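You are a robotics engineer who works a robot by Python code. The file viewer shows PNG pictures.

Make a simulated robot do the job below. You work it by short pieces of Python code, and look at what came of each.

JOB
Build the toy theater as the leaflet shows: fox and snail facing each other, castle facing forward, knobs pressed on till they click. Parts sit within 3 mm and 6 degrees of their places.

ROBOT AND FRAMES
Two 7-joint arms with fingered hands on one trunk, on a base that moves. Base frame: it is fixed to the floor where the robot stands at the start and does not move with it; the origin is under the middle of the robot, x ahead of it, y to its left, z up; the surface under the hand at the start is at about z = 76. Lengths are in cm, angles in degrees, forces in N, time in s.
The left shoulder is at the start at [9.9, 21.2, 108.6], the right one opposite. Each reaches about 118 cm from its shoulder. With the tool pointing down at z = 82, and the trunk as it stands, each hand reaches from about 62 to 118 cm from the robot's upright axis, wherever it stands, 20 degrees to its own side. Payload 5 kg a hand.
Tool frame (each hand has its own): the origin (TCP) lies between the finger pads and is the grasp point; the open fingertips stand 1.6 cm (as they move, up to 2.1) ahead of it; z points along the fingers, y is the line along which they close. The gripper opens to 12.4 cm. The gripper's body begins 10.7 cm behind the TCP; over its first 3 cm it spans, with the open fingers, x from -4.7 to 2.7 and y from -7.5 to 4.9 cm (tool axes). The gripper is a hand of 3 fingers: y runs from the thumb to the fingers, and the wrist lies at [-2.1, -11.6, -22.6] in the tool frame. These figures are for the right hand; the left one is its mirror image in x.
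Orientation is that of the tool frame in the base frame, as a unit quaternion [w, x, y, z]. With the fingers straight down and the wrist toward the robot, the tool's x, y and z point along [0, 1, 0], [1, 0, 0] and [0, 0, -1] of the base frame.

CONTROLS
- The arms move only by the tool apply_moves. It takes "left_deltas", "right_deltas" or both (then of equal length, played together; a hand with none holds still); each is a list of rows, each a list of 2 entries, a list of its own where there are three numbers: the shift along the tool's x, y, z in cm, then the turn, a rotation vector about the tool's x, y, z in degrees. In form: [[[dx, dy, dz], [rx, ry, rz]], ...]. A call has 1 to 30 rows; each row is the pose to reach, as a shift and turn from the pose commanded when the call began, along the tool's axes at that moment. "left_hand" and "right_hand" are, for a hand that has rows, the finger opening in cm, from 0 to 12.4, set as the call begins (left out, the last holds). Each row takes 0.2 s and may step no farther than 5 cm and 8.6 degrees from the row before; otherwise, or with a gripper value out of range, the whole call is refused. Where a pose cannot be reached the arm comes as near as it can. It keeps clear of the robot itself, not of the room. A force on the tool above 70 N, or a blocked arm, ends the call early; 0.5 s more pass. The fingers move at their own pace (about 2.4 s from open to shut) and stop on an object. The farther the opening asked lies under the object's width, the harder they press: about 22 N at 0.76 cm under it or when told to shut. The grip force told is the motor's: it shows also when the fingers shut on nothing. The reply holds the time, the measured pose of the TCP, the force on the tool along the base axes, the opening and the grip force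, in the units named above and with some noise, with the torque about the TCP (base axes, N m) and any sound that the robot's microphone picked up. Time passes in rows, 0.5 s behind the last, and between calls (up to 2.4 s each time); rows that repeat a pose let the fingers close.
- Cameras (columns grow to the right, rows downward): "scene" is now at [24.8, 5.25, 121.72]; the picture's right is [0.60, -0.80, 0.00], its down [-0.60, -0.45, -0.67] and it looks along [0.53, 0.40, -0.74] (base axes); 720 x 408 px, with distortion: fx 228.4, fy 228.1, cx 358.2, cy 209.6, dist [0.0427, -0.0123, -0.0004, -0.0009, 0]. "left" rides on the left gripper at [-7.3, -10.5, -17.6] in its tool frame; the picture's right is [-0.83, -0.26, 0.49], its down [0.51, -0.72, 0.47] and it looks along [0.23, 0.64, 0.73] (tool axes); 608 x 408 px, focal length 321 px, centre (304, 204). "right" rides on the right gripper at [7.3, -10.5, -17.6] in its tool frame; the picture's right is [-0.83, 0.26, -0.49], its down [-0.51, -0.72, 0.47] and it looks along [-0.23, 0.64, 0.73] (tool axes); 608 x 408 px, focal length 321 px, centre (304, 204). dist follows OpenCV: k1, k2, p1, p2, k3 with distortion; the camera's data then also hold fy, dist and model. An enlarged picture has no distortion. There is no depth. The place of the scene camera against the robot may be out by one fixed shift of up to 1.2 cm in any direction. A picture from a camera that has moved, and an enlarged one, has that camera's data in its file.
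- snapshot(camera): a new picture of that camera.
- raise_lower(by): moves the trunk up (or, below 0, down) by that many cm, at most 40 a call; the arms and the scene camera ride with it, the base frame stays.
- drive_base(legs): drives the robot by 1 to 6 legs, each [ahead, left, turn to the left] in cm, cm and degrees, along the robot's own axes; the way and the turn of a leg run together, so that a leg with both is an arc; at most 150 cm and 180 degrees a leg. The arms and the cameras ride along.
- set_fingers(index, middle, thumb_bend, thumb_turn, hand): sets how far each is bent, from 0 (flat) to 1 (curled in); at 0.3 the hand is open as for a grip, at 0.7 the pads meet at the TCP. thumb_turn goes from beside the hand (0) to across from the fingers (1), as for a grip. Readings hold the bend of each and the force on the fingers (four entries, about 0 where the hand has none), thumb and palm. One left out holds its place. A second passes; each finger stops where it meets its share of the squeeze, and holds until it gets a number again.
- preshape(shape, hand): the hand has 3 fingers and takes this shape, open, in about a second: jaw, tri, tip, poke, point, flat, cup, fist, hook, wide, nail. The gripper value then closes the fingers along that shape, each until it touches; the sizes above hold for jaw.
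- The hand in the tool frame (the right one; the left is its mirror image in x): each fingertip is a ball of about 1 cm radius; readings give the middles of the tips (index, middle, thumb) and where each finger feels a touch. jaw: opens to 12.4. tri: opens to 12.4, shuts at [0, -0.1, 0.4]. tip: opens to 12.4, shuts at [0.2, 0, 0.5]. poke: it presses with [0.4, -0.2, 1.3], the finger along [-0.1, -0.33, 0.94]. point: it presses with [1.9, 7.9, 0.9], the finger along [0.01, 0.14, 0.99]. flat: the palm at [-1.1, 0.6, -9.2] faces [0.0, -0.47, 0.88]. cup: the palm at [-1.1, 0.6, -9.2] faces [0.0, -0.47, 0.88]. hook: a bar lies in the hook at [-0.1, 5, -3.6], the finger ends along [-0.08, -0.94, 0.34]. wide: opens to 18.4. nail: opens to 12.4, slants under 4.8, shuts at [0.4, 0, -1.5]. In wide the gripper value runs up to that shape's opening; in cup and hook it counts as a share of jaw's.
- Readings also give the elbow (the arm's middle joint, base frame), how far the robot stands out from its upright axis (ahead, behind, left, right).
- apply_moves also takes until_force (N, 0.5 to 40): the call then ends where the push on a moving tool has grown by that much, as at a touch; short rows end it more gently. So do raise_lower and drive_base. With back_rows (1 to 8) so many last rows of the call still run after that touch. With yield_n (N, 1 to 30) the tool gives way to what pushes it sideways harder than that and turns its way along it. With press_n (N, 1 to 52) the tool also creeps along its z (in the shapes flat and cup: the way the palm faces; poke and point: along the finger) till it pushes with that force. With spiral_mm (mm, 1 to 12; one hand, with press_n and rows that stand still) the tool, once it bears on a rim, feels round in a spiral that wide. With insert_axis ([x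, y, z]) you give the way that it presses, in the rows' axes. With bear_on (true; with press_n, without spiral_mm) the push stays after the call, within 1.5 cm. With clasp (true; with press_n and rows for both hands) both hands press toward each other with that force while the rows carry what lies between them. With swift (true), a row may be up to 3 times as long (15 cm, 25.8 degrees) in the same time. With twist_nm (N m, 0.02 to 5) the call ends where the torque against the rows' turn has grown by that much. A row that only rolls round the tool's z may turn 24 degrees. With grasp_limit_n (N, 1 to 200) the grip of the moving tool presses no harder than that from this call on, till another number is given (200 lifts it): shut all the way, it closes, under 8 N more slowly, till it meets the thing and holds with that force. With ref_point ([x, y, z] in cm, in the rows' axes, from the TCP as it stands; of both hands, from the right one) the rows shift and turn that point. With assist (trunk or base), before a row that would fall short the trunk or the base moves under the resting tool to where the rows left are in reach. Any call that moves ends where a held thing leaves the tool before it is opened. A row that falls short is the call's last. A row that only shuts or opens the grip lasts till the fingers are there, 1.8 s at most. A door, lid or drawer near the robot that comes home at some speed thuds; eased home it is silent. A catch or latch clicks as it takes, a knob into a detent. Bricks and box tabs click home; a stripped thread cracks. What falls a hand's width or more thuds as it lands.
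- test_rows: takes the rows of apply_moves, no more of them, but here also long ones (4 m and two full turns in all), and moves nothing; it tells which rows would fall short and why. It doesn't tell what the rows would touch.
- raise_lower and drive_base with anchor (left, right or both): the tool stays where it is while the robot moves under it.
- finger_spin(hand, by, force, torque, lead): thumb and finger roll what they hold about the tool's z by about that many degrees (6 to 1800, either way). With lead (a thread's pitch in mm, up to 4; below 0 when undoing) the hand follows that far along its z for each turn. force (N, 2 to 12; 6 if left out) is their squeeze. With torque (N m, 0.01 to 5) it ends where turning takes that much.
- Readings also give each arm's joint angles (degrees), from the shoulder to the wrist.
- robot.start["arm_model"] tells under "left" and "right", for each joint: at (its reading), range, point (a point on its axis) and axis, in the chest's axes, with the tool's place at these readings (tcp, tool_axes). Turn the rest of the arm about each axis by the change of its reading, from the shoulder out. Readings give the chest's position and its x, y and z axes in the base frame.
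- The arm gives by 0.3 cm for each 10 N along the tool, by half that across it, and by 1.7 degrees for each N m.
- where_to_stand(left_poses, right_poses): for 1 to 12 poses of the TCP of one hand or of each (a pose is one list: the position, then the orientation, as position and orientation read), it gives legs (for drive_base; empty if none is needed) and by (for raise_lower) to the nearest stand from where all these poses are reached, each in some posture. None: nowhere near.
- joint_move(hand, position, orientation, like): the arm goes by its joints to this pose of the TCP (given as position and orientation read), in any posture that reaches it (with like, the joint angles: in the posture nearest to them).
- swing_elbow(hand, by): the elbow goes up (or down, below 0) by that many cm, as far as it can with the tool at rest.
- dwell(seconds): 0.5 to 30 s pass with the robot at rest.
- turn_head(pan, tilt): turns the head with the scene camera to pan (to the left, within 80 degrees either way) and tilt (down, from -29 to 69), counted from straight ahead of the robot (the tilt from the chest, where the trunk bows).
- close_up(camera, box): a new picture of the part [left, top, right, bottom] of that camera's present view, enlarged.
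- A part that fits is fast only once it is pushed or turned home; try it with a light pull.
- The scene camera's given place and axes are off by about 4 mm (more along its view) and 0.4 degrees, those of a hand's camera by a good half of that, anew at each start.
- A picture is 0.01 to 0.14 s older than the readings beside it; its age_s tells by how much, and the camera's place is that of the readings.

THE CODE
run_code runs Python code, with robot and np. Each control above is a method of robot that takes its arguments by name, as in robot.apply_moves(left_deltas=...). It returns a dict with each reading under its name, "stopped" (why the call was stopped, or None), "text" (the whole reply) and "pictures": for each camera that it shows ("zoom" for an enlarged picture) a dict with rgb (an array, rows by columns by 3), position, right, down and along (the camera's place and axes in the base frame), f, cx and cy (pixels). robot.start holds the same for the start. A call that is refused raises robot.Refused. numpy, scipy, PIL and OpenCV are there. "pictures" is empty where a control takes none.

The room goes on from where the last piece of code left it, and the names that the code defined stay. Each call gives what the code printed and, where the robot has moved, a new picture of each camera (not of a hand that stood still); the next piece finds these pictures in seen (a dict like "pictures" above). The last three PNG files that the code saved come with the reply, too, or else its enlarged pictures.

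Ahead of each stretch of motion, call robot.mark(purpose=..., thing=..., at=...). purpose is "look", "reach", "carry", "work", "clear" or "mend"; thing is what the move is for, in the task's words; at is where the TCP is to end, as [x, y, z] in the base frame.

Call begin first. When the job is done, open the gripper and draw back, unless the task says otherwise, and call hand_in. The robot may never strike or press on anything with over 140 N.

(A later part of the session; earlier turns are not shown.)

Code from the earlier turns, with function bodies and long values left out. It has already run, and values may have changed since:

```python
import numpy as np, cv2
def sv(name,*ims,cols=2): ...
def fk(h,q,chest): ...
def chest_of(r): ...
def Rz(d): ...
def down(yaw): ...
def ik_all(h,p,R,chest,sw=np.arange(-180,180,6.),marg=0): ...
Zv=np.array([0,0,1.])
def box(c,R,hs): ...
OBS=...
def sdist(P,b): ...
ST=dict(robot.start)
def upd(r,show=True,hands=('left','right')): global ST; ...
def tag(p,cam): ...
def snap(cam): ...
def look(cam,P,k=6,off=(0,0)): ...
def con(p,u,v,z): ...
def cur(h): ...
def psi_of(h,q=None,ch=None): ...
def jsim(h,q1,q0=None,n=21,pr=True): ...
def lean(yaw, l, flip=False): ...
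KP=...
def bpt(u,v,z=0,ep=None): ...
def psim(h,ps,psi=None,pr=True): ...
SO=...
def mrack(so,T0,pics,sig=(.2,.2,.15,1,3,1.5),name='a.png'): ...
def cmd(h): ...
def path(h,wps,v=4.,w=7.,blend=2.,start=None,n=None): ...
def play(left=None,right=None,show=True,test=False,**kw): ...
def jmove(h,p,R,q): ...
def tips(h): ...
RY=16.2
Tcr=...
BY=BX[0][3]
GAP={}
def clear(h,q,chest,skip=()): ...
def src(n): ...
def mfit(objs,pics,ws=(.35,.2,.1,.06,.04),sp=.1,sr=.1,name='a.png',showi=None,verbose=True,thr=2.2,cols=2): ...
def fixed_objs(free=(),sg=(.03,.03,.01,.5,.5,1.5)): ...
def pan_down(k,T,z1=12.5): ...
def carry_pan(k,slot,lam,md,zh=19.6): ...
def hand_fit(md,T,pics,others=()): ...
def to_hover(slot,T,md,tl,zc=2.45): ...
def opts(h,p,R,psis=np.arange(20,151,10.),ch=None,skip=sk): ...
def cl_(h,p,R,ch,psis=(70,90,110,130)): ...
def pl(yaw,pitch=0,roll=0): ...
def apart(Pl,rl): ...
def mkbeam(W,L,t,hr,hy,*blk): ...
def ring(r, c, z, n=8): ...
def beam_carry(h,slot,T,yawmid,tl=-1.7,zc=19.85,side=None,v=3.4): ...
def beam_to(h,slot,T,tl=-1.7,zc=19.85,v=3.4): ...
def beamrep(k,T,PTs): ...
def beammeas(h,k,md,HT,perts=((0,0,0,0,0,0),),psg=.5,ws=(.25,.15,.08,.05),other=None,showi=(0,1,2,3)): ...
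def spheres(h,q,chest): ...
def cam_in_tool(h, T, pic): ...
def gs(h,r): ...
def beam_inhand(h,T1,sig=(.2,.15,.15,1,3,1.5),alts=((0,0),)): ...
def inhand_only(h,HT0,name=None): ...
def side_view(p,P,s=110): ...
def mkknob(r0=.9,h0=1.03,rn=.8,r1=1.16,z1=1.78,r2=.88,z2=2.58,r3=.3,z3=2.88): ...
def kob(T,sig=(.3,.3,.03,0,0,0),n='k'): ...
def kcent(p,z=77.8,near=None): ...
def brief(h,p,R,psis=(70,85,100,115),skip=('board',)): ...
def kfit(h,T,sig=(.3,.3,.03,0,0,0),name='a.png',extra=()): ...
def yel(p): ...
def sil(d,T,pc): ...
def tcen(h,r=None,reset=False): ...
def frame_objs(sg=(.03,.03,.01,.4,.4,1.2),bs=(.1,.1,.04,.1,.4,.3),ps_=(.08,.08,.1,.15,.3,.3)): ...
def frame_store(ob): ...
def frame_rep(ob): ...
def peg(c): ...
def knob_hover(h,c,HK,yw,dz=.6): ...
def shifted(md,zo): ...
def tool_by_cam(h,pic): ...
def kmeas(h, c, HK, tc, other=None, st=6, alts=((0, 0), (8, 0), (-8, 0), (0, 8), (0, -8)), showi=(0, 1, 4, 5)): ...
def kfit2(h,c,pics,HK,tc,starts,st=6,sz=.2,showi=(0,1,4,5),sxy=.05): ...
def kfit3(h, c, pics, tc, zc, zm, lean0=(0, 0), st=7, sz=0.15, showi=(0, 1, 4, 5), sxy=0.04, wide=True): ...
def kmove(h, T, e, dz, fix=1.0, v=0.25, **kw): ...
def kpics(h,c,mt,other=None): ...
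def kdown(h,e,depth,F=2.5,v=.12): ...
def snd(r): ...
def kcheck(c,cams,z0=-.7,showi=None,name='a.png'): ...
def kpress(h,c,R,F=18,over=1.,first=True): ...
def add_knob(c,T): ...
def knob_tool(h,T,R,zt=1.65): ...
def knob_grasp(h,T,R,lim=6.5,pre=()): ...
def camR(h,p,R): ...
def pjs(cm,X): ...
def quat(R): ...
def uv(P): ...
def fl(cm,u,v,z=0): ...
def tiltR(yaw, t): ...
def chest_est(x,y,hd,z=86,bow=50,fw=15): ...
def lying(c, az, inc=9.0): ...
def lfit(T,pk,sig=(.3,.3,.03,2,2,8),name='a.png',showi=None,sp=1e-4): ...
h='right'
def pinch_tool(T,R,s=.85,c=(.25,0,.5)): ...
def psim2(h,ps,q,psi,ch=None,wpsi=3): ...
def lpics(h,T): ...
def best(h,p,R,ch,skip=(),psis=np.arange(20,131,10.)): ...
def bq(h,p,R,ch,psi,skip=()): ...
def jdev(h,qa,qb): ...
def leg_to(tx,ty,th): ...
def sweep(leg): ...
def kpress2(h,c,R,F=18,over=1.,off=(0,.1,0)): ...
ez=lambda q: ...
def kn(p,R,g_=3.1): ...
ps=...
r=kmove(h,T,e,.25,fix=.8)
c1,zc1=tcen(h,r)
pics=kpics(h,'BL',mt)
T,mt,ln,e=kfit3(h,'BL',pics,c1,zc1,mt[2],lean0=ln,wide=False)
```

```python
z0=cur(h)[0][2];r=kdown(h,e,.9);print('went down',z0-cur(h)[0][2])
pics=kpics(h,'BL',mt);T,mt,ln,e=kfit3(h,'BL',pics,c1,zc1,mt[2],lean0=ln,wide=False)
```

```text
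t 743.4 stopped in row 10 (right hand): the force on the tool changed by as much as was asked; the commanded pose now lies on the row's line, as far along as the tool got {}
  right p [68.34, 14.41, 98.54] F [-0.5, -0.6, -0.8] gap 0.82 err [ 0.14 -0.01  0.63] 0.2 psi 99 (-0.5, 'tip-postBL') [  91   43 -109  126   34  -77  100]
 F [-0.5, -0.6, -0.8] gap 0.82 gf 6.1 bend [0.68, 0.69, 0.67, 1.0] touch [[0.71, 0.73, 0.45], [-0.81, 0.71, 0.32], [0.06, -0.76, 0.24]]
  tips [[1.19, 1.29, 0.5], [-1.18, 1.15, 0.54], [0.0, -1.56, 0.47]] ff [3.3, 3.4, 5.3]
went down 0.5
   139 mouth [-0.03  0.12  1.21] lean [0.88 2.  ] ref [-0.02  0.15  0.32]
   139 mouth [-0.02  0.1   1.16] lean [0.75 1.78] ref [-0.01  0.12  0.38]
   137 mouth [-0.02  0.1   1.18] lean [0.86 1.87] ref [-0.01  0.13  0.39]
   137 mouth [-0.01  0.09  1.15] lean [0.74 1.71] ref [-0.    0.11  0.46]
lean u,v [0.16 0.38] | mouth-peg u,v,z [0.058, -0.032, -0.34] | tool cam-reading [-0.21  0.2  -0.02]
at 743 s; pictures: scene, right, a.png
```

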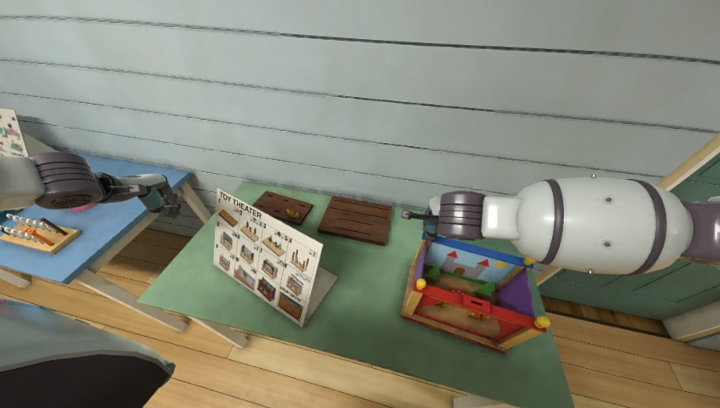

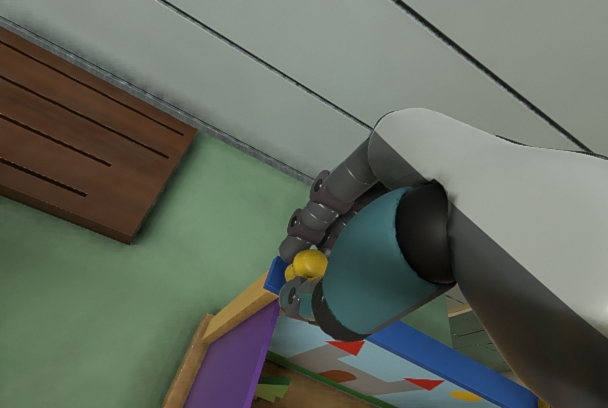

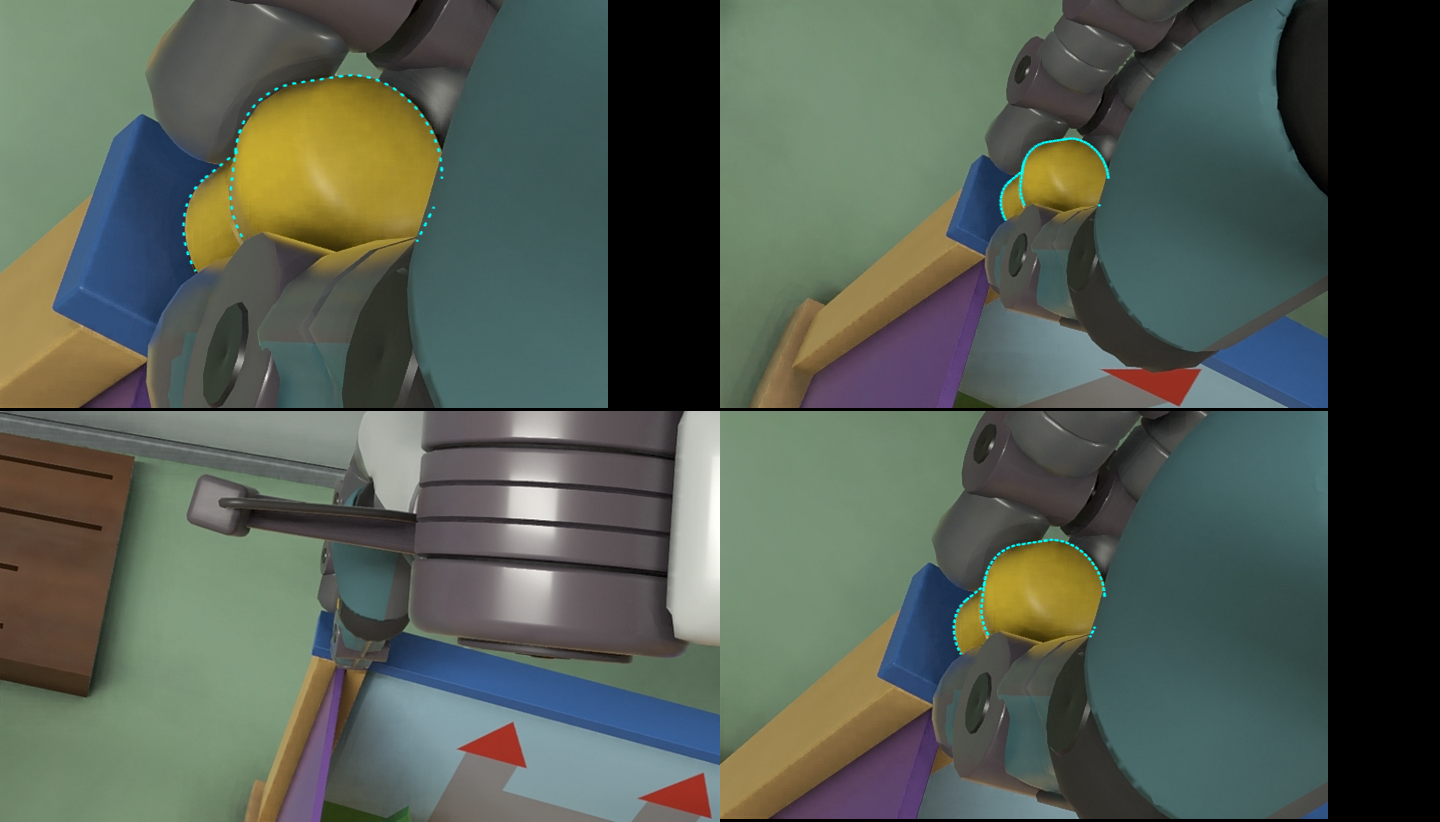

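```python
z0=cur(h)[0][2];r=kdown(h,e,.85,F=4.);print('went down',z0-cur(h)[0][2])
pics=kpics(h,'BL',mt);T,mt,ln,e=kfit3(h,'BL',pics,c1,zc1,mt[2],lean0=ln,wide=False)
```

```text
t 745.7 None {}
  right p [68.21, 14.41, 98.29] F [0.3, 0.6, 2.9] gap 0.84 err [-0.07 -0.01  0.26] 0.2 psi 99 (-0.9, 'tip-postBL') [  91   43 -109  126   33  -77  100]
 F [0.3, 0.6, 2.9] gap 0.84 gf 6.6 bend [0.68, 0.69, 0.67, 1.0] touch [[0.78, 0.85, 0.31], [-1.22, 0.68, 0.88], [-0.02, -0.77, 0.23]]
  tips [[1.29, 1.3, 0.5], [-1.18, 1.15, 0.54], [0.04, -1.62, 0.31]] ff [2.8, 5.6, 5.9]
went down 0.25
   136 mouth [-0.    0.14  1.18] lean [1.01 2.16] ref [0.01 0.17 0.36]
   135 mouth [-0.    0.13  1.18] lean [1.01 2.1 ] ref [0.01 0.16 0.35]
   135 mouth [0.   0.13 1.16] lean [1.04 2.  ] ref [0.02 0.15 0.44]
   135 mouth [-0.    0.13  1.17] lean [1.01 2.09] ref [0.01 0.16 0.35]
lean u,v [0.27 0.67] | mouth-peg u,v,z [-0.038, 0.046, -0.619] | tool cam-reading [-0.21  0.22 -0.07]
at 746 s; pictures: scene, right, a.png
```

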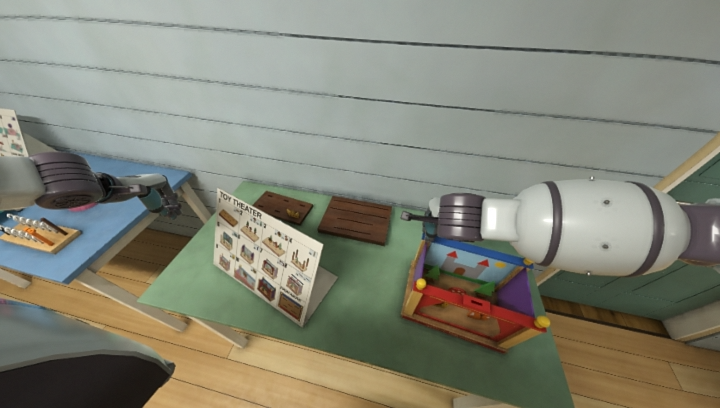

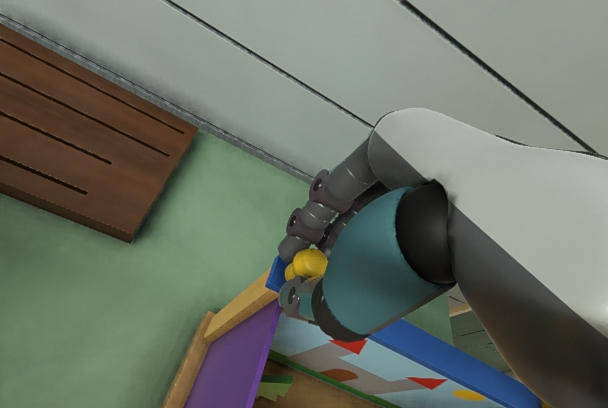

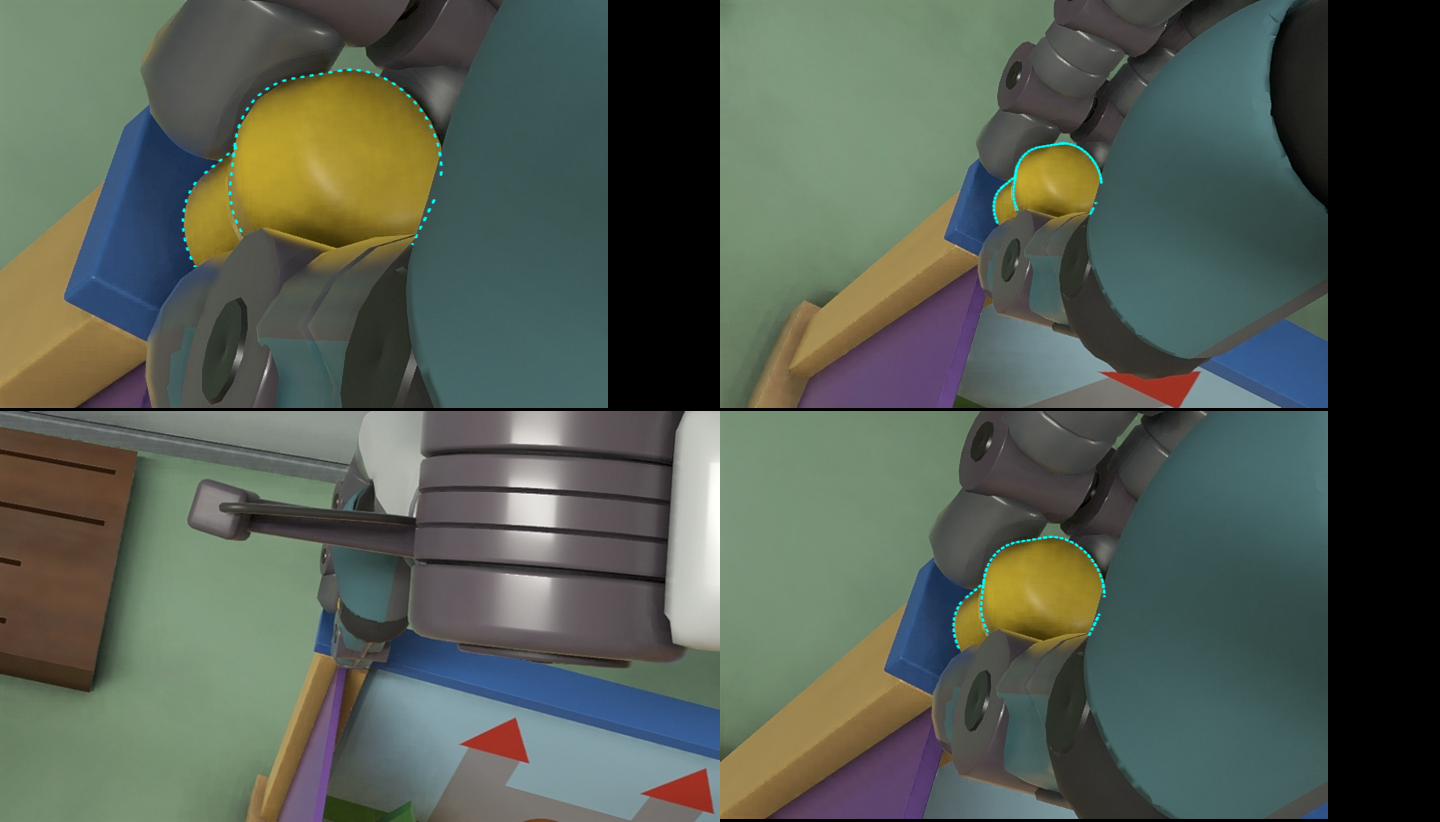

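```python
def kpress3(h,q,R,F=18,over=1.):
    p,_=cmd(h);q0=np.r_[q[:2],p[2]]
    ps=[(q0,R)]*3+path(h,[(q+3.35*Zv,R,.4),(q+(3.1-over)*Zv,R,.15)],blend=.5,start=(q0,R))
    r=play(**{h:ps,h+'_hand':0},until_force=F,grasp_limit_n=15);gs(h,r);snd(r);print('TCP over peg',(cur(h)[0]-q)[2]);return r
c='BL';Rv=down(18);P=peg(c);p,R=cmd(h);q=P-Rv@[0,.1,0]+[.17,-.17,0]
robot.mark(purpose='work',thing='press the knob on the back left peg till it clicks',at=list(np.round(q+3.1*Zv,1)))
ps=[(p+.25*Zv,R),(p+.3*Zv,R),(p+.35*Zv,R)]+path(h,[(p+2.6*Zv,R,.8),(q+4.5*Zv,Rv,.8)],blend=1.,w=3,start=(p+.35*Zv,R))
r=play(right=ps,right_hand=2.9);gs(h,r);snd(r)
Tk=kcheck(c,(h,'scene'),name='b.png');dk=(Tk[0]-P)
if np.linalg.norm(dk[:2])<.15 and dk[2]<-.5 and Tk[1][2,2]>.995: r=kpress3(h,q,Rv)
```

```text
t 747.9 None {}
  right p [68.21, 14.5, 102.09] F [0.0, 0.7, 0.1] gap 2.92 err [-0.08  0.05 -0.07] 0.3 psi 98 (3.0, 'tip-postBL') [  94   44 -107  127   40  -78   97]
 F [0.0, 0.7, 0.1] gap 2.92 gf 0.1 bend [0.6, 0.61, 0.61, 1.0] touch None
  tips [[1.19, 2.42, 0.56], [-1.25, 2.46, 0.47], [-0.04, -2.66, 0.35]] ff [0.0, 0.0, 0.1]
inliers [151] [(83, 0.7), (70, 0.38), (27, 0.25), (16, 0.31)]
BL mouth-peg [-0.008, 0.001, -0.783] lean [ 0.43 -0.49]
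t 751.6 stopped in row 15 (right hand): the force on the tool changed by as much as was asked; the commanded pose now lies on the row's line, as far along as the tool got {'heard': 'snap'}
  right p [68.54, 14.53, 101.03] F [0.1, -0.1, -0.4] gap 0.0 err [0.25 0.08 1.27] 0.6 psi 98 (1.8, 'tip-postBL') [  93   44 -107  126   38  -78   98]
 F [0.1, -0.1, -0.4] gap 0.0 gf 14.4 bend [0.7, 0.71, 0.7, 1.0] touch None
  tips [[1.21, 0.33, 0.55], [-1.16, 0.46, 0.4], [0.02, -0.75, 0.24]] ff [0.0, 0.0, 0.1]
SOUND ['heard: snap']
TCP over peg 3.371889000065323
at 752 s; pictures: scene, right, b.png
```

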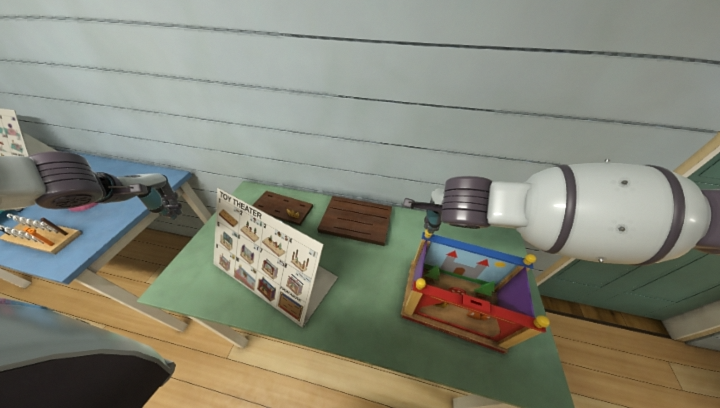

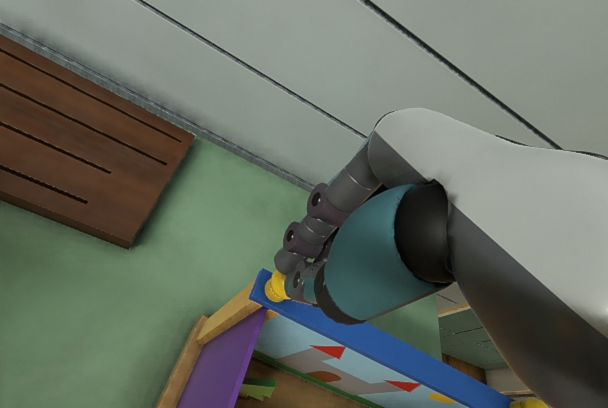

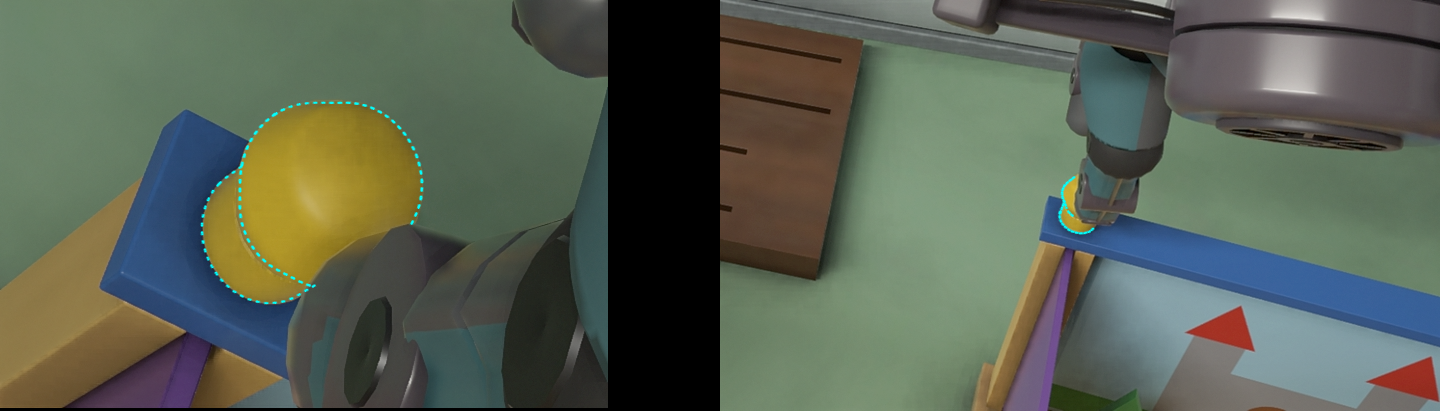

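```python
add_knob('BL',(peg('BL')-.95*Zv,np.eye(3)))
tp=np.array([63.,-30,103.]);p,R=cmd(h)
ps=path(h,[(p+3*Zv,R,1.4),(np.array([68,2,106.5]),down(45),3.8),(np.array([66,-19,106.]),down(85),3.8),(tp,down(102),3)],blend=2.,w=8);print(len(ps));psim(h,ps);t=play(right=ps,test=True);print(t)
cm=camR('right',tp,down(102));print([pjs(cm,X) for X in (bpt(-8.2,0,18.5),bpt(-8.2,0,22.6),peg('FR'))])
if 'every row is in reach' in t:
    robot.mark(purpose='clear',thing='knob on the back left peg',at=list(tp));r=play(right=ps,right_hand=4.)
    for c in ('BL','FL','FR','BR'): Tk=kcheck(c,('scene',),z0=-1,name='a.png')
```

```text
18
unreach 0 min (0.4, 'tip-kBL') psi [98, 98, 98, 98, 106, 112] end q [ 42. 104. -62. 119. 130. -51. -85.] marg 10
every row is in reach
right fingertips at the last pose, as now bent (base frame): [[61.6, -29.8, 103.0], [64.1, -29.3, 103.1], [63.0, -30.6, 103.2]]
[[336, 106, 45], [354, 83, 43], [324, 177, 35]]
t 756.0 None {}
  right p [63.04, -29.94, 103.51] F [0.3, 0.0, -0.2] gap 3.7 err [0.04 0.06 0.51] 0.3 psi 96 (9.8, 'tip-kFR') [ 107  104 -114  119  117  -65  -75]
inliers [79] [(53, 0.26), (31, 0.35)]
BL mouth-peg [0.016, -0.017, -0.951] lean [-1.38 -0.3 ]
inliers [92] [(60, 0.18), (36, 0.24)]
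FL mouth-peg [-0.015, 0.038, -0.901] lean [ 0.25 -0.16]
inliers [102] [(71, 0.34), (42, 0.38)]
FR mouth-peg [0.015, -0.013, -0.893] lean [-0.83  0.76]
inliers [93] [(61, 0.29), (36, 0.33)]
BR mouth-peg [0.013, -0.021, -0.884] lean [-1.37  0.85]
at 756 s; pictures: scene, right, a.png
```

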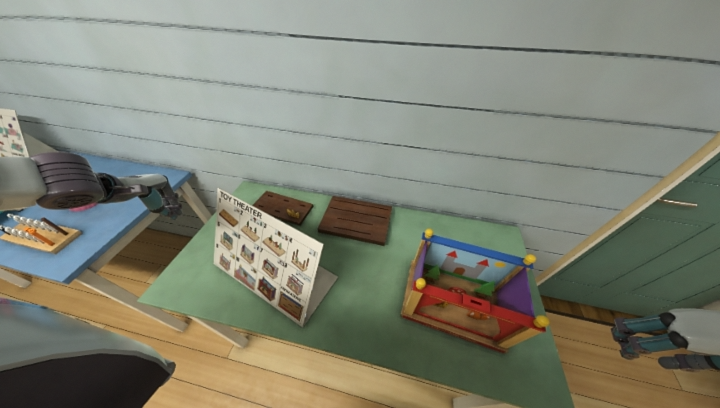

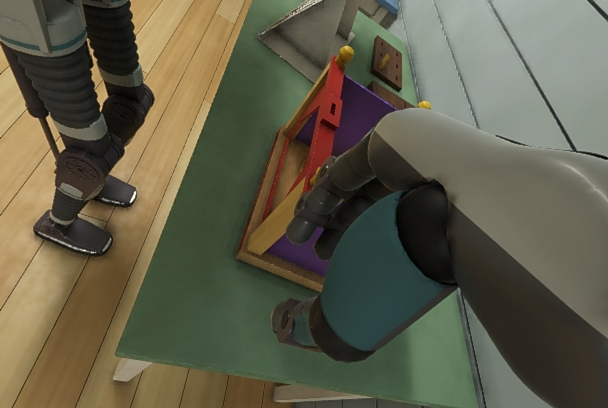

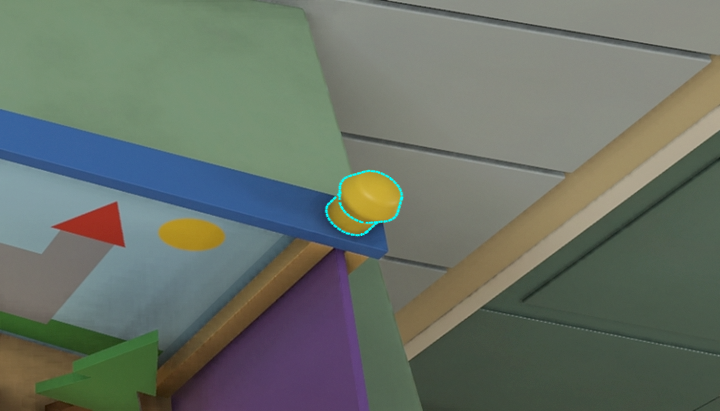

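```python
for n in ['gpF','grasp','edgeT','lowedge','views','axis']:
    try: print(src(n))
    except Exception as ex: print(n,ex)
print({k:np.round(v[0],1).tolist() for k,v in KP.items()})
sp4=snap('scene');pc_=[look('scene',Tcr[0]+[0,0,1.5],6),look('right',Tcr[0]+[0,0,1.5],6)]
Tc=mrack(SO['crown'],Tcr,pc_,name='a.png')
sv('b.png',robot.close_up(camera='scene',box=[225,250,315,320])['pictures']['zoom'],look('scene',Tcr[0]+[0,0,1.5],14),robot.close_up(camera='left',box=[380,90,608,408])['pictures']['zoom'])
```

```text
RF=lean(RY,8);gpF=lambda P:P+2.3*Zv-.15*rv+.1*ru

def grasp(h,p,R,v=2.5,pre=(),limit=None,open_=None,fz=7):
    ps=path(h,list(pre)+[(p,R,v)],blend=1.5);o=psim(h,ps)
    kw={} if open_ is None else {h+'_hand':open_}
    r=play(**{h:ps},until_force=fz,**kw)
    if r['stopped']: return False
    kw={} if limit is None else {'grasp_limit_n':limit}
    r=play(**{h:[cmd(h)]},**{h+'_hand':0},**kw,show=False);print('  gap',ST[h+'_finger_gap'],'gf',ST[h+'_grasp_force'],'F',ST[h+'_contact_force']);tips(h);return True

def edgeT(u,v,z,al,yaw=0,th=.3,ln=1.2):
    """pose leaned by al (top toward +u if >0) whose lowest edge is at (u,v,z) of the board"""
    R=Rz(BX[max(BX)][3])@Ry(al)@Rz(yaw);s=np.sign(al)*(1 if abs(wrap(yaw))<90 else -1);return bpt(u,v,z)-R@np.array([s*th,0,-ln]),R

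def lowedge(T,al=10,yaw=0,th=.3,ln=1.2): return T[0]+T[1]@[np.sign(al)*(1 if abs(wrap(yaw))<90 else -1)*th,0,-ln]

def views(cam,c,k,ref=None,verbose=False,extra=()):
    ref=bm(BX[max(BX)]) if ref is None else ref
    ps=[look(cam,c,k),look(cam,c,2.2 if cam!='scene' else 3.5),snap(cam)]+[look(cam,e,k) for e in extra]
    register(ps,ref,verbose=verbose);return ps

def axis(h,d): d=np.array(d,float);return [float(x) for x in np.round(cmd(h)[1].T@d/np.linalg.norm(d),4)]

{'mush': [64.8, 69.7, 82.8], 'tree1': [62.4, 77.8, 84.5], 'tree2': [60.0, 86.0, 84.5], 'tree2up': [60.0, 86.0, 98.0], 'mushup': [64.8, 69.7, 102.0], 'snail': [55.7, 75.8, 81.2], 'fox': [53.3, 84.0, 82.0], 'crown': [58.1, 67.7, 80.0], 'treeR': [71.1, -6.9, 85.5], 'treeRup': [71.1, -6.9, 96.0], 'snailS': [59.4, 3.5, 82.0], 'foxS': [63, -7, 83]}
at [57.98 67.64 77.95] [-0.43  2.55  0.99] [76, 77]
at 756 s; pictures: a.png, b.png
```

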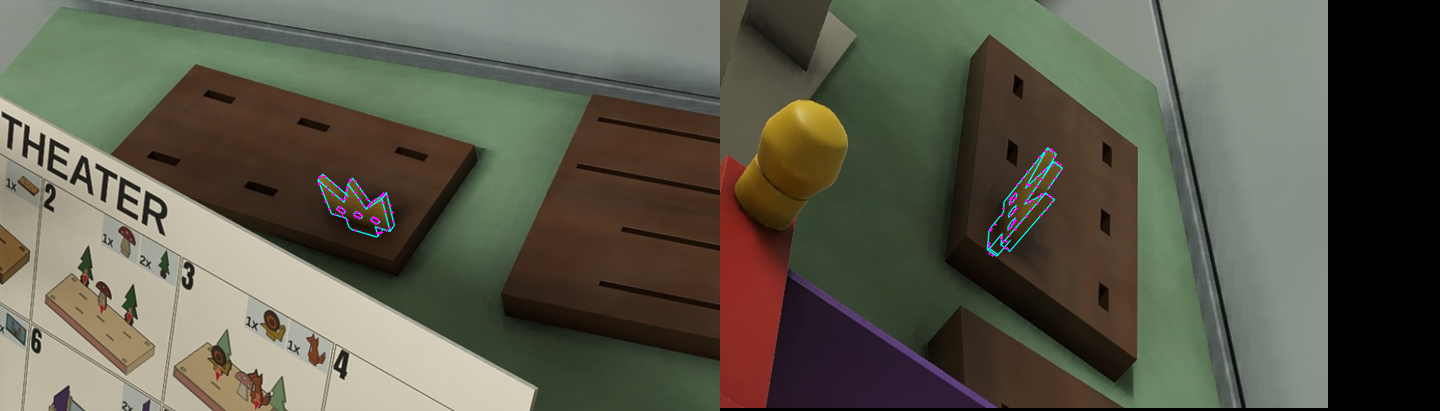

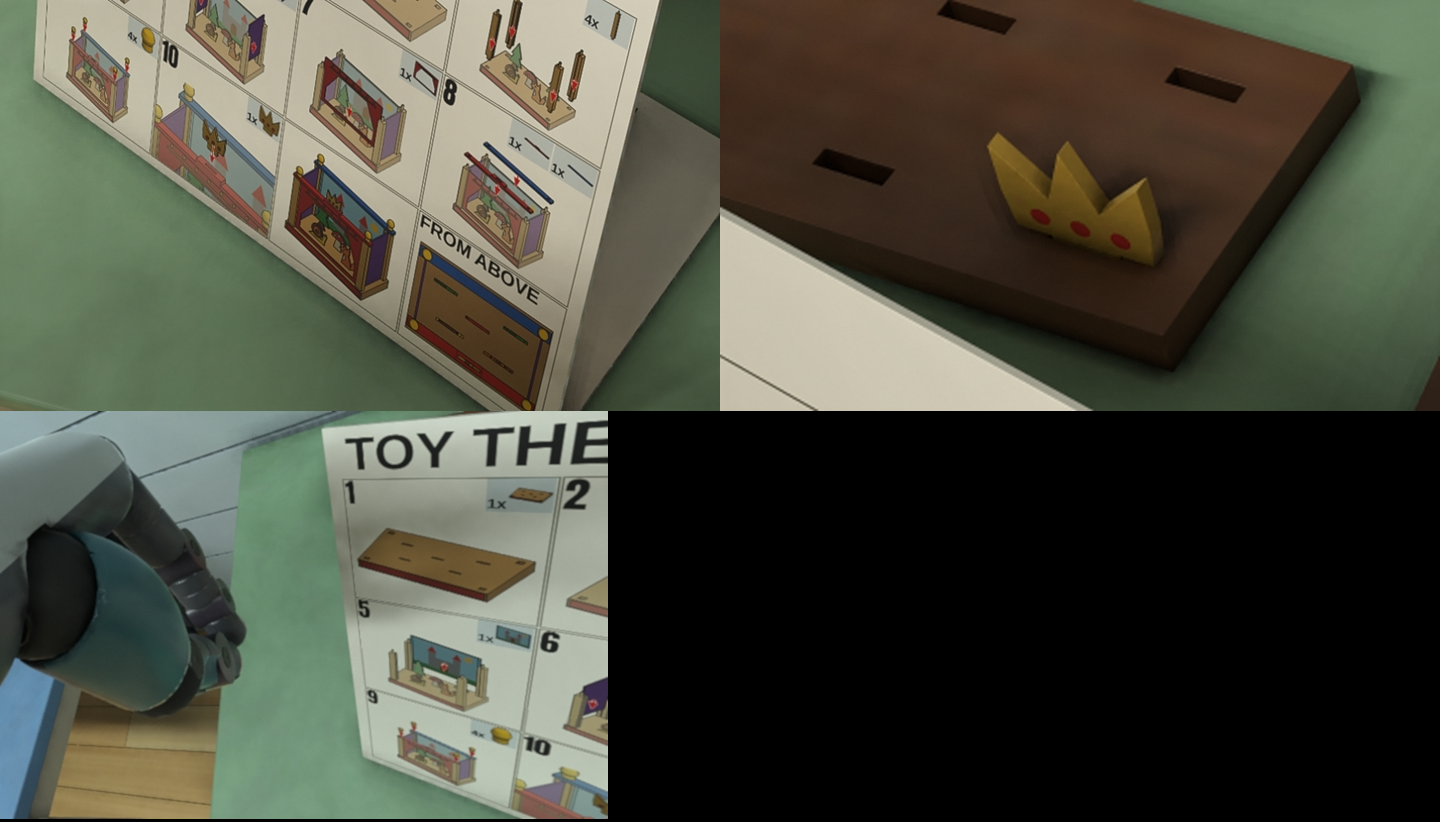

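```python
GAP['left']=2.5;ch=chest_of(ST);print(ST['chest position'],ST['robot x, y, heading'])
OBS['frack']=box(np.array([60.5,77,76.95]),Rz(16.2),[6.5,13,.93])
crp=Tc[0]+[0,0,1.9];slot=bpt(-8.2,0,18.5+1.9)
def allq(h,p,R,ch,psis,skip=()):
    return [(int(ps),np.round(q).astype(int).tolist(),clear(h,q,ch,skip)) for ps,q in ik_all(h,p,R,ch,sw=np.array(psis,float),marg=2) if q[1]<125 and q[5]<0]
for st in (None,(12,6,22),(11,10,22),(13,6,16)):
  c_=ch if st is None else chest_est(*st,138.2,6.8,-1.8);print('stand',st)
  for l_ in (-20,-14,-8,-3,0):
    print(' ',l_,allq('left',crp,lean(RY,l_,1),c_,(100,120),skip=('frack','table')));print('      slot',allq('left',slot,lean(BY,l_,1),c_,(90,110),skip=('bblock','bred','red')))
GAP.clear()
```

```text
[11.15, 0.31, 138.29] [12.96, 0.93, 22.1]
stand None
  -20 [(100, [73, 32, -97, 48, 79, -103, -159], (6.2, 'wrist-wall')), (120, [81, 29, -120, 48, 98, -95, -159], (6.2, 'wrist-wall'))]
      slot [(90, [85, -6, -100, 82, 116, -100, -87], (7.8, 'fing-kFR')), (110, [97, -10, -114, 82, 131, -89, -95], (7.8, 'fing-kFR'))]
  -14 [(100, [73, 33, -96, 48, 83, -102, -164], (6.0, 'wrist-wall')), (120, [82, 30, -119, 48, 101, -94, -164], (6.0, 'wrist-wall'))]
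      slot [(90, [86, -3, -100, 85, 116, -95, -90], (8.2, 'fing-kFR')), (110, [98, -7, -114, 85, 131, -84, -98], (8.2, 'fing-kFR'))]
  -8 [(100, [73, 34, -96, 46, 87, -101, -169], (5.8, 'wrist-wall')), (120, [82, 31, -119, 46, 105, -93, -170], (5.8, 'wrist-wall'))]
      slot [(90, [86, 0, -99, 88, 117, -91, -93], (8.7, 'fing-kFR')), (110, [99, -4, -114, 88, 131, -79, -101], (8.7, 'fing-kFR'))]
  -3 []
      slot [(90, [86, 2, -99, 91, 117, -87, -96], (9.1, 'fing-kFR')), (110, [99, -2, -114, 91, 132, -75, -104], (9.1, 'fing-kFR'))]
  0 []
      slot [(90, [86, 3, -99, 92, 117, -85, -98], (9.3, 'fing-kFL')), (110, [100, -1, -114, 92, 132, -72, -106], (9.3, 'fing-kFL'))]
stand (12, 6, 22)
  -20 [(100, [74, 31, -99, 54, 82, -104, -153], (6.2, 'wrist-wall')), (120, [84, 28, -121, 54, 100, -94, -153], (6.2, 'wrist-wall'))]
      slot [(90, [86, -12, -100, 76, 117, -100, -87], (7.8, 'fing-kFR')), (110, [97, -16, -114, 76, 132, -89, -95], (7.8, 'fing-kFR'))]
  -14 [(100, [75, 32, -98, 54, 86, -102, -157], (6.0, 'wrist-wall')), (120, [84, 30, -121, 54, 104, -93, -158], (6.0, 'wrist-wall'))]
      slot [(90, [86, -9, -100, 79, 117, -95, -90], (8.2, 'fing-kFR')), (110, [98, -13, -113, 79, 133, -84, -98], (8.2, 'fing-kFR'))]
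  -8 [(100, [75, 34, -97, 53, 90, -101, -162], (5.8, 'wrist-wall')), (120, [84, 31, -120, 53, 107, -92, -163], (5.8, 'wrist-wall'))]
      slot [(90, [87, -6, -99, 83, 118, -90, -93], (8.7, 'fing-kFR')), (110, [99, -10, -113, 83, 133, -79, -101], (8.7, 'fing-kFR'))]
  -3 [(100, [75, 34, -97, 52, 93, -100, -166], (5.6, 'wrist-wall')), (120, [84, 32, -120, 52, 110, -91, -168], (5.6, 'wrist-wall'))]
      slot [(90, [87, -4, -99, 86, 118, -86, -95], (9.1, 'fing-kFR')), (110, [100, -8, -113, 86, 133, -75, -104], (9.1, 'fing-kFR'))]
  0 [(100, [75, 35, -96, 51, 95, -100, -169], (5.5, 'wrist-wall'))]
      slot [(90, [87, -3, -99, 87, 118, -84, -97], (9.3, 'fing-kFL')), (110, [100, -6, -113, 87, 134, -72, -106], (9.3, 'fing-kFL'))]
stand (11, 10, 22)
  -20 [(100, [75, 29, -100, 57, 85, -104, -149], (6.2, 'wrist-wall')), (120, [84, 26, -122, 57, 102, -94, -149], (6.2, 'wrist-wall'))]
      slot [(90, [85, -17, -101, 69, 118, -100, -88], (7.8, 'fing-kFR')), (110, [96, -21, -114, 69, 133, -91, -95], (7.8, 'fing-kFR'))]
  -14 [(100, [75, 31, -99, 57, 88, -102, -153], (6.0, 'wrist-wall')), (120, [85, 28, -122, 57, 105, -92, -154], (6.0, 'wrist-wall'))]
      slot [(90, [86, -14, -100, 73, 118, -96, -91], (8.2, 'fing-kFR')), (110, [97, -18, -113, 73, 134, -86, -98], (8.2, 'fing-kFR'))]
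  -8 [(100, [75, 32, -99, 56, 92, -101, -158], (5.8, 'wrist-wall')), (120, [85, 29, -122, 56, 109, -91, -159], (5.8, 'wrist-wall'))]
      slot [(90, [87, -11, -100, 77, 118, -91, -93], (8.7, 'fing-kFR')), (110, [98, -15, -113, 77, 134, -80, -101], (8.7, 'fing-kFR'))]
  -3 [(100, [75, 33, -98, 56, 95, -100, -162], (5.6, 'wrist-wall')), (120, [85, 30, -121, 56, 112, -90, -164], (5.6, 'wrist-wall'))]
      slot [(90, [87, -9, -99, 81, 118, -86, -96], (9.1, 'fing-kFR')), (110, [99, -12, -113, 81, 135, -76, -104], (9.1, 'fing-kFR'))]
  0 [(100, [75, 34, -98, 55, 97, -99, -164], (5.5, 'wrist-wall')), (120, [85, 31, -121, 55, 114, -90, -167], (5.5, 'wrist-wall'))]
      slot [(90, [87, -7, -99, 82, 119, -84, -97], (9.3, 'fing-kFL')), (110, [99, -11, -113, 82, 135, -73, -106], (9.3, 'fing-kFL'))]
stand (13, 6, 16)
  -20 [(100, [72, 41, -95, 62, 82, -103, -149], (6.2, 'wrist-wall')), (120, [84, 38, -121, 62, 99, -93, -149], (6.2, 'wrist-wall'))]
      slot [(90, [86, -5, -100, 81, 118, -97, -84], (7.8, 'fing-kFR')), (110, [98, -9, -114, 81, 133, -86, -92], (7.8, 'fing-kFR'))]
  -14 [(100, [72, 42, -95, 62, 86, -102, -153], (6.0, 'wrist-wall')), (120, [85, 39, -120, 62, 103, -91, -154], (6.0, 'wrist-wall'))]
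      slot [(90, [86, -3, -99, 84, 118, -93, -86], (8.2, 'fing-kFR')), (110, [99, -6, -114, 84, 133, -81, -94], (8.2, 'fing-kFR'))]
  -8 [(100, [72, 44, -94, 61, 90, -100, -158], (5.8, 'wrist-wall')), (120, [85, 41, -120, 61, 106, -90, -160], (5.8, 'wrist-wall'))]
      slot [(90, [87, 0, -99, 88, 117, -88, -89], (8.7, 'fing-kFR')), (110, [100, -4, -114, 88, 133, -76, -98], (8.7, 'fing-kFR'))]
  -3 [(100, [72, 45, -93, 61, 93, -100, -162], (5.6, 'wrist-wall')), (120, [85, 42, -119, 61, 110, -89, -164], (5.6, 'wrist-wall'))]
      slot [(90, [87, 3, -99, 91, 117, -84, -92], (9.1, 'fing-kFR')), (110, [100, -1, -114, 91, 133, -72, -101], (9.1, 'fing-kFR'))]
  0 [(100, [72, 45, -93, 60, 95, -99, -165], (5.5, 'wrist-wall')), (120, [84, 42, -119, 60, 112, -89, -167], (5.5, 'wrist-wall'))]
      slot [(90, [87, 4, -99, 92, 117, -82, -94], (9.3, 'fing-kFL')), (110, [100, 0, -114, 92, 133, -69, -103], (9.3, 'fing-kFL'))]
at 756 s; pictures: none, as the robot has not moved
```

```python
h='left';GAP['left']=6;q0=np.array(ST['left_joint angles']);print(q0,psi_of(h),cur(h)[0])
R0=lean(RY,0,1)
def qs_(p,R,psi,sg): 
    s=[q for _,q in ik_all(h,p,R,ch,sw=np.array([float(psi)]),marg=2) if q[1]<130 and q[5]*sg>0];return s[0] if s else None
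for z in (79.8,90,100,110): print(z,[None if q is None else (np.round(q).astype(int).tolist(),clear(h,q,ch,skip=('frack','table'))) for q in [qs_(np.r_[crp[:2],z],R0,ps_,1) for ps_ in (95,110)]])
print('slot',np.round(qs_(slot,lean(BY,0,1),95,1)))
for z in (100,106,112):
    q1=qs_(np.r_[crp[:2],z],R0,105,1);print(z,jdev(h,q0,q1));jsim(h,q1)
GAP.clear()
```

```text
[ 44.8 109.5 -70.8 119.7  45.4 -33.3  71.3] 120 [ 26.55  76.96 101.74]
79.8 [([71, 34, -89, 43, -93, 103, 4], (5.5, 'wrist-wall')), ([77, 34, -106, 43, -79, 97, 4], (5.5, 'wrist-wall'))]
90 [([78, 41, -91, 56, -88, 109, 10], (5.5, 'wrist-wall')), ([87, 40, -110, 56, -75, 101, 9], (5.5, 'wrist-wall'))]
100 [None, ([97, 43, -113, 63, -71, 106, 12], (5.5, 'wrist-wall'))]
110 [None, ([106, 44, -116, 67, -67, 112, 14], (5.5, 'wrist-wall'))]
slot [  90.    3. -103.   92.  -60.   81.   80.]
100 [(0, 1), (4, 15), (4, 27), (0, 36), (4, 41), (9, 40), (10, 32), (8, 19), (0, 0)]
min (-1.6, 'cam-leaf') [[26.6, 77.1, 101.8], [42.7, 76.4, 101.2], [53.9, 68.5, 100.0], [58.2, 60.4, 96.2], [57.9, 60.0, 93.5], [58.0, 67.6, 100.0]]
106 [(0, 1), (4, 15), (4, 28), (3, 37), (7, 42), (11, 41), (12, 33), (9, 19), (0, 0)]
min (-0.3, 'tip-leaf') [[26.6, 77.1, 101.8], [43.2, 75.9, 102.2], [54.5, 67.5, 102.2], [58.7, 59.4, 99.6], [58.2, 59.4, 98.0], [58.0, 67.6, 106.0]]
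Traceback (most recent call last):
  File "code385", line 8, in <module>
    q1=qs_(np.r_[crp[:2],z],R0,105,1);print(z,jdev(h,q0,q1));jsim(h,q1)
                                              ~~~~^^^^^^^^^
  File "code359", line 3, in jdev
    pa=fk(h,qa,chest_of(ST))[0];pb=fk(h,qb,chest_of(ST))[0];dd=(pb-pa)/np.linalg.norm(pb-pa);o=[]
                                   ~~^^^^^^^^^^^^^^^^^^^
  File "code5", line 33, in fk
    Q=rodr(a,np.radians(q[i]-m['at'][i]));R=Q@R;t=Q@(t-p)+p
                        ~^^^
TypeError: 'NoneType' object is not subscriptable
at 756 s; pictures: none, as the robot has not moved
```

```python
GAP['left']=12.
hvC=np.r_[crp[:2],90.];q1=qs_(hvC,R0,110,1);rs_=np.random.default_rng(0);res=[]
def seg_ok(qa,qb,n=11):
    pa=fk(h,qa,ch)[0];pb=fk(h,qb,ch)[0];dd=(pb-pa)/np.linalg.norm(pb-pa);cl=99;dv=0;lo=99
    for s_ in np.linspace(0,1,n)[1:]:
        q=qa+(qb-qa)*s_;pp=fk(h,q,ch)[0];cl=min(cl,clear(h,q,ch,skip=('wall',))[0]);dv=max(dv,np.linalg.norm(np.cross(pp-pa,dd)));lo=min(lo,pp[2]-min(pa[2],pb[2]))
        P_,r_,_=spheres(h,q,ch);cl=min(cl,(sdist(P_,OBS['wall'])-r_).min()+2)
    return cl,dv,lo
GAP['left']=1.
for pm in ([30,74,116],[38,72,118],[45,70,118],[50,68,116]):
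  for f_ in (.25,.4,.5,.6):
    qm=q0+(q1-q0)*f_;Rm=fk(h,qm,ch)[1];s=ik_all(h,np.array(pm,float),Rm,ch,sw=np.arange(90,150,6.),marg=8)
    if not s: continue
    psm,qm2=min(s,key=lambda x:np.sum((x[1]-qm)**2));GAP['left']=1.;a_=seg_ok(q0,qm2);GAP['left']=12.;b_=seg_ok(qm2,q1)
    res.append((round(min(a_[0],b_[0]),1),pm,f_,np.round(a_,1).tolist(),np.round(b_,1).tolist(),round(np.abs(qm2-q0).max()+np.abs(q1-qm2).max()),qm2,Rm))
for x_ in sorted(res,key=lambda x:-x[0])[:8]: print(x_[:6],np.round(x_[6]).astype(int).tolist())
GAP.clear()
```

```text
(4.1, [45, 70, 118], 0.5, [4.5, 5.7, 2.7], [4.1, 2.7, -0.5], 142) [75, 96, -76, 102, -31, 50, 68]
(3.9, [50, 68, 116], 0.4, [3.9, 4.8, 2.1], [7.5, 1.4, -0.3], 180) [87, 94, -90, 110, -45, 27, 99]
(3.5, [50, 68, 116], 0.6, [3.5, 6.2, 2.8], [5.2, 2.6, -0.4], 149) [71, 84, -67, 93, -39, 67, 58]
(2.4, [45, 70, 118], 0.4, [4.8, 5.0, 2.5], [2.4, 4.6, -2.5], 151) [59, 101, -64, 110, -29, 29, 85]
(2.1, [50, 68, 116], 0.25, [2.1, 2.0, 0.6], [7.5, 19.5, -0.9], 197) [75, 95, -77, 119, 65, -25, 14]
(0.4, [45, 70, 118], 0.6, [4.5, 6.4, 3.6], [0.4, 7.6, -3.5], 187) [31, 88, -26, 94, -37, 71, 57]
(-0.5, [38, 72, 118], 0.4, [6.0, 5.3, 2.4], [-0.5, 6.6, -2.6], 135) [58, 108, -69, 110, -15, 33, 70]
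(-0.6, [38, 72, 118], 0.6, [5.4, 7.6, 3.2], [-0.6, 4.3, -0.3], 163) [70, 96, -70, 95, -31, 73, 49]
at 756 s; pictures: none, as the robot has not moved
```

```python
hvC=np.r_[crp[:2],96.];q1=qs_(hvC,R0,112,1);print(np.round(q1));res=[]
for pm in ([36,72,124],[42,70,124],[42,70,130],[46,70,124],[46,66,128],[40,66,126]):
  for f_ in (.35,.42,.5,.58):
    qm=q0+(q1-q0)*f_;Rm=fk(h,qm,ch)[1];s=ik_all(h,np.array(pm,float),Rm,ch,sw=np.arange(90,150,6.),marg=8)
    if not s: continue
    psm,qm2=min(s,key=lambda x:np.sum((x[1]-qm)**2));GAP['left']=1.;a_=seg_ok(q0,qm2);GAP['left']=12.;b_=seg_ok(qm2,q1)
    res.append((round(min(a_[0],b_[0]),1),pm,f_,np.round(a_,1).tolist(),np.round(b_,1).tolist(),round(np.abs(qm2-q0).max()+np.abs(q1-qm2).max()),qm2,Rm))
res.sort(key=lambda x:-x[0])
for x_ in res[:6]: print(x_[:6],np.round(x_[6]).astype(int).tolist())
GAP.clear()
zr=robot.close_up(camera='right',box=[240,0,420,120])['pictures']['zoom'];zr=tag(zr,'right');sv('a.png',zr)
```

```text
[  94.   42. -114.   61.  -71.  103.   11.]
(5.8, [46, 66, 128], 0.42, [5.9, 6.9, 3.7], [5.8, 4.8, -2.7], 162) [57, 102, -51, 113, -33, 35, 95]
(5.4, [46, 70, 124], 0.42, [5.4, 5.7, 3.2], [5.9, 4.2, -2.4], 153) [64, 99, -61, 107, -31, 38, 88]
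(5.2, [46, 70, 124], 0.5, [5.4, 6.4, 3.3], [5.2, 1.6, -0.0], 152) [87, 94, -81, 100, -32, 55, 75]
(5.1, [46, 66, 128], 0.5, [5.3, 7.6, 3.8], [5.1, 3.7, -1.1], 155) [67, 96, -58, 106, -32, 52, 80]
(4.2, [42, 70, 130], 0.42, [6.4, 7.4, 4.0], [4.2, 4.4, -1.8], 154) [62, 105, -55, 109, -27, 42, 89]
(3.9, [42, 70, 130], 0.5, [5.8, 8.4, 4.1], [3.9, 3.2, -0.8], 158) [69, 99, -59, 102, -28, 59, 76]
at 756 s; pictures: a.png
```

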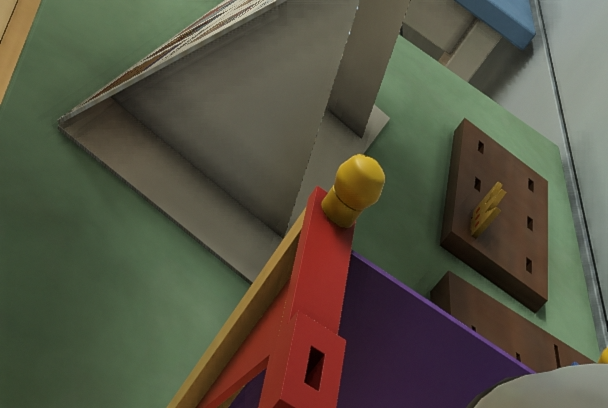

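```python
print(con(zr,390,118,76.3));x_=[x_ for x_ in res if x_[1]==[46,70,124] and x_[2]==.42][0];pm,qm2,Rm=np.array(x_[1],float),x_[6],x_[7]
robot.mark(purpose='reach',thing='crown',at=list(np.round(crp,1)))
r=jmove(h,pm,Rm,qm2);qa=np.array(ST['left_joint angles']);GAP['left']=12.;chk=seg_ok(qa,q1);GAP.clear();print(np.round(qa-qm2),chk)
if not r['stopped'] and chk[0]>4:
    r=robot.preshape(shape='tri',hand='left');upd(r,False);tips(h)
    r=jmove(h,hvC,R0,q1);print(np.round(np.array(ST['left_joint angles'])-q1),r.get('heard'))
```

```text
[44.22 77.26 76.3 ]
t 759.4 stopped None {}
  left p [45.71, 69.94, 125.88] F [-0.1, -0.1, -1.0] T [0.01, -0.01, 0.02] gap 0.0 gf 6.6 el [-16.36, 63.4, 142.67] q [63.3, 100.6, -59.8, 108.0, -29.3, 37.5, 87.3]
  err [-0.29 -0.06  1.88] 1.5902462993755577 psi 96 (21.9, 'tip-leaf')
[-0.  1.  2.  1.  1. -0. -1.] (5.9, np.float64(4.093588962730741), np.float64(-2.283612599180401))
  tips [[-1.16, 6.11, 0.68], [1.2, 6.85, 0.46], [-0.09, -6.51, 0.42]] ff [0.0, 0.0, 0.1]
t 764.5 stopped None {}
  left p [58.23, 67.74, 97.09] F [0.2, 0.2, -0.8] T [0.01, -0.01, 0.01] gap 11.79 gf 0.1 el [29.13, 62.16, 136.21] q [95.6, 41.9, -115.6, 62.1, -70.6, 102.7, 11.2]
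  err [0.25 0.1  1.09] 0.7317753442651171 psi 113 (5.6, 'wrist-wall')
[ 2.  0. -1.  1.  1. -1.  0.] None
at 764 s; pictures: scene, left
```

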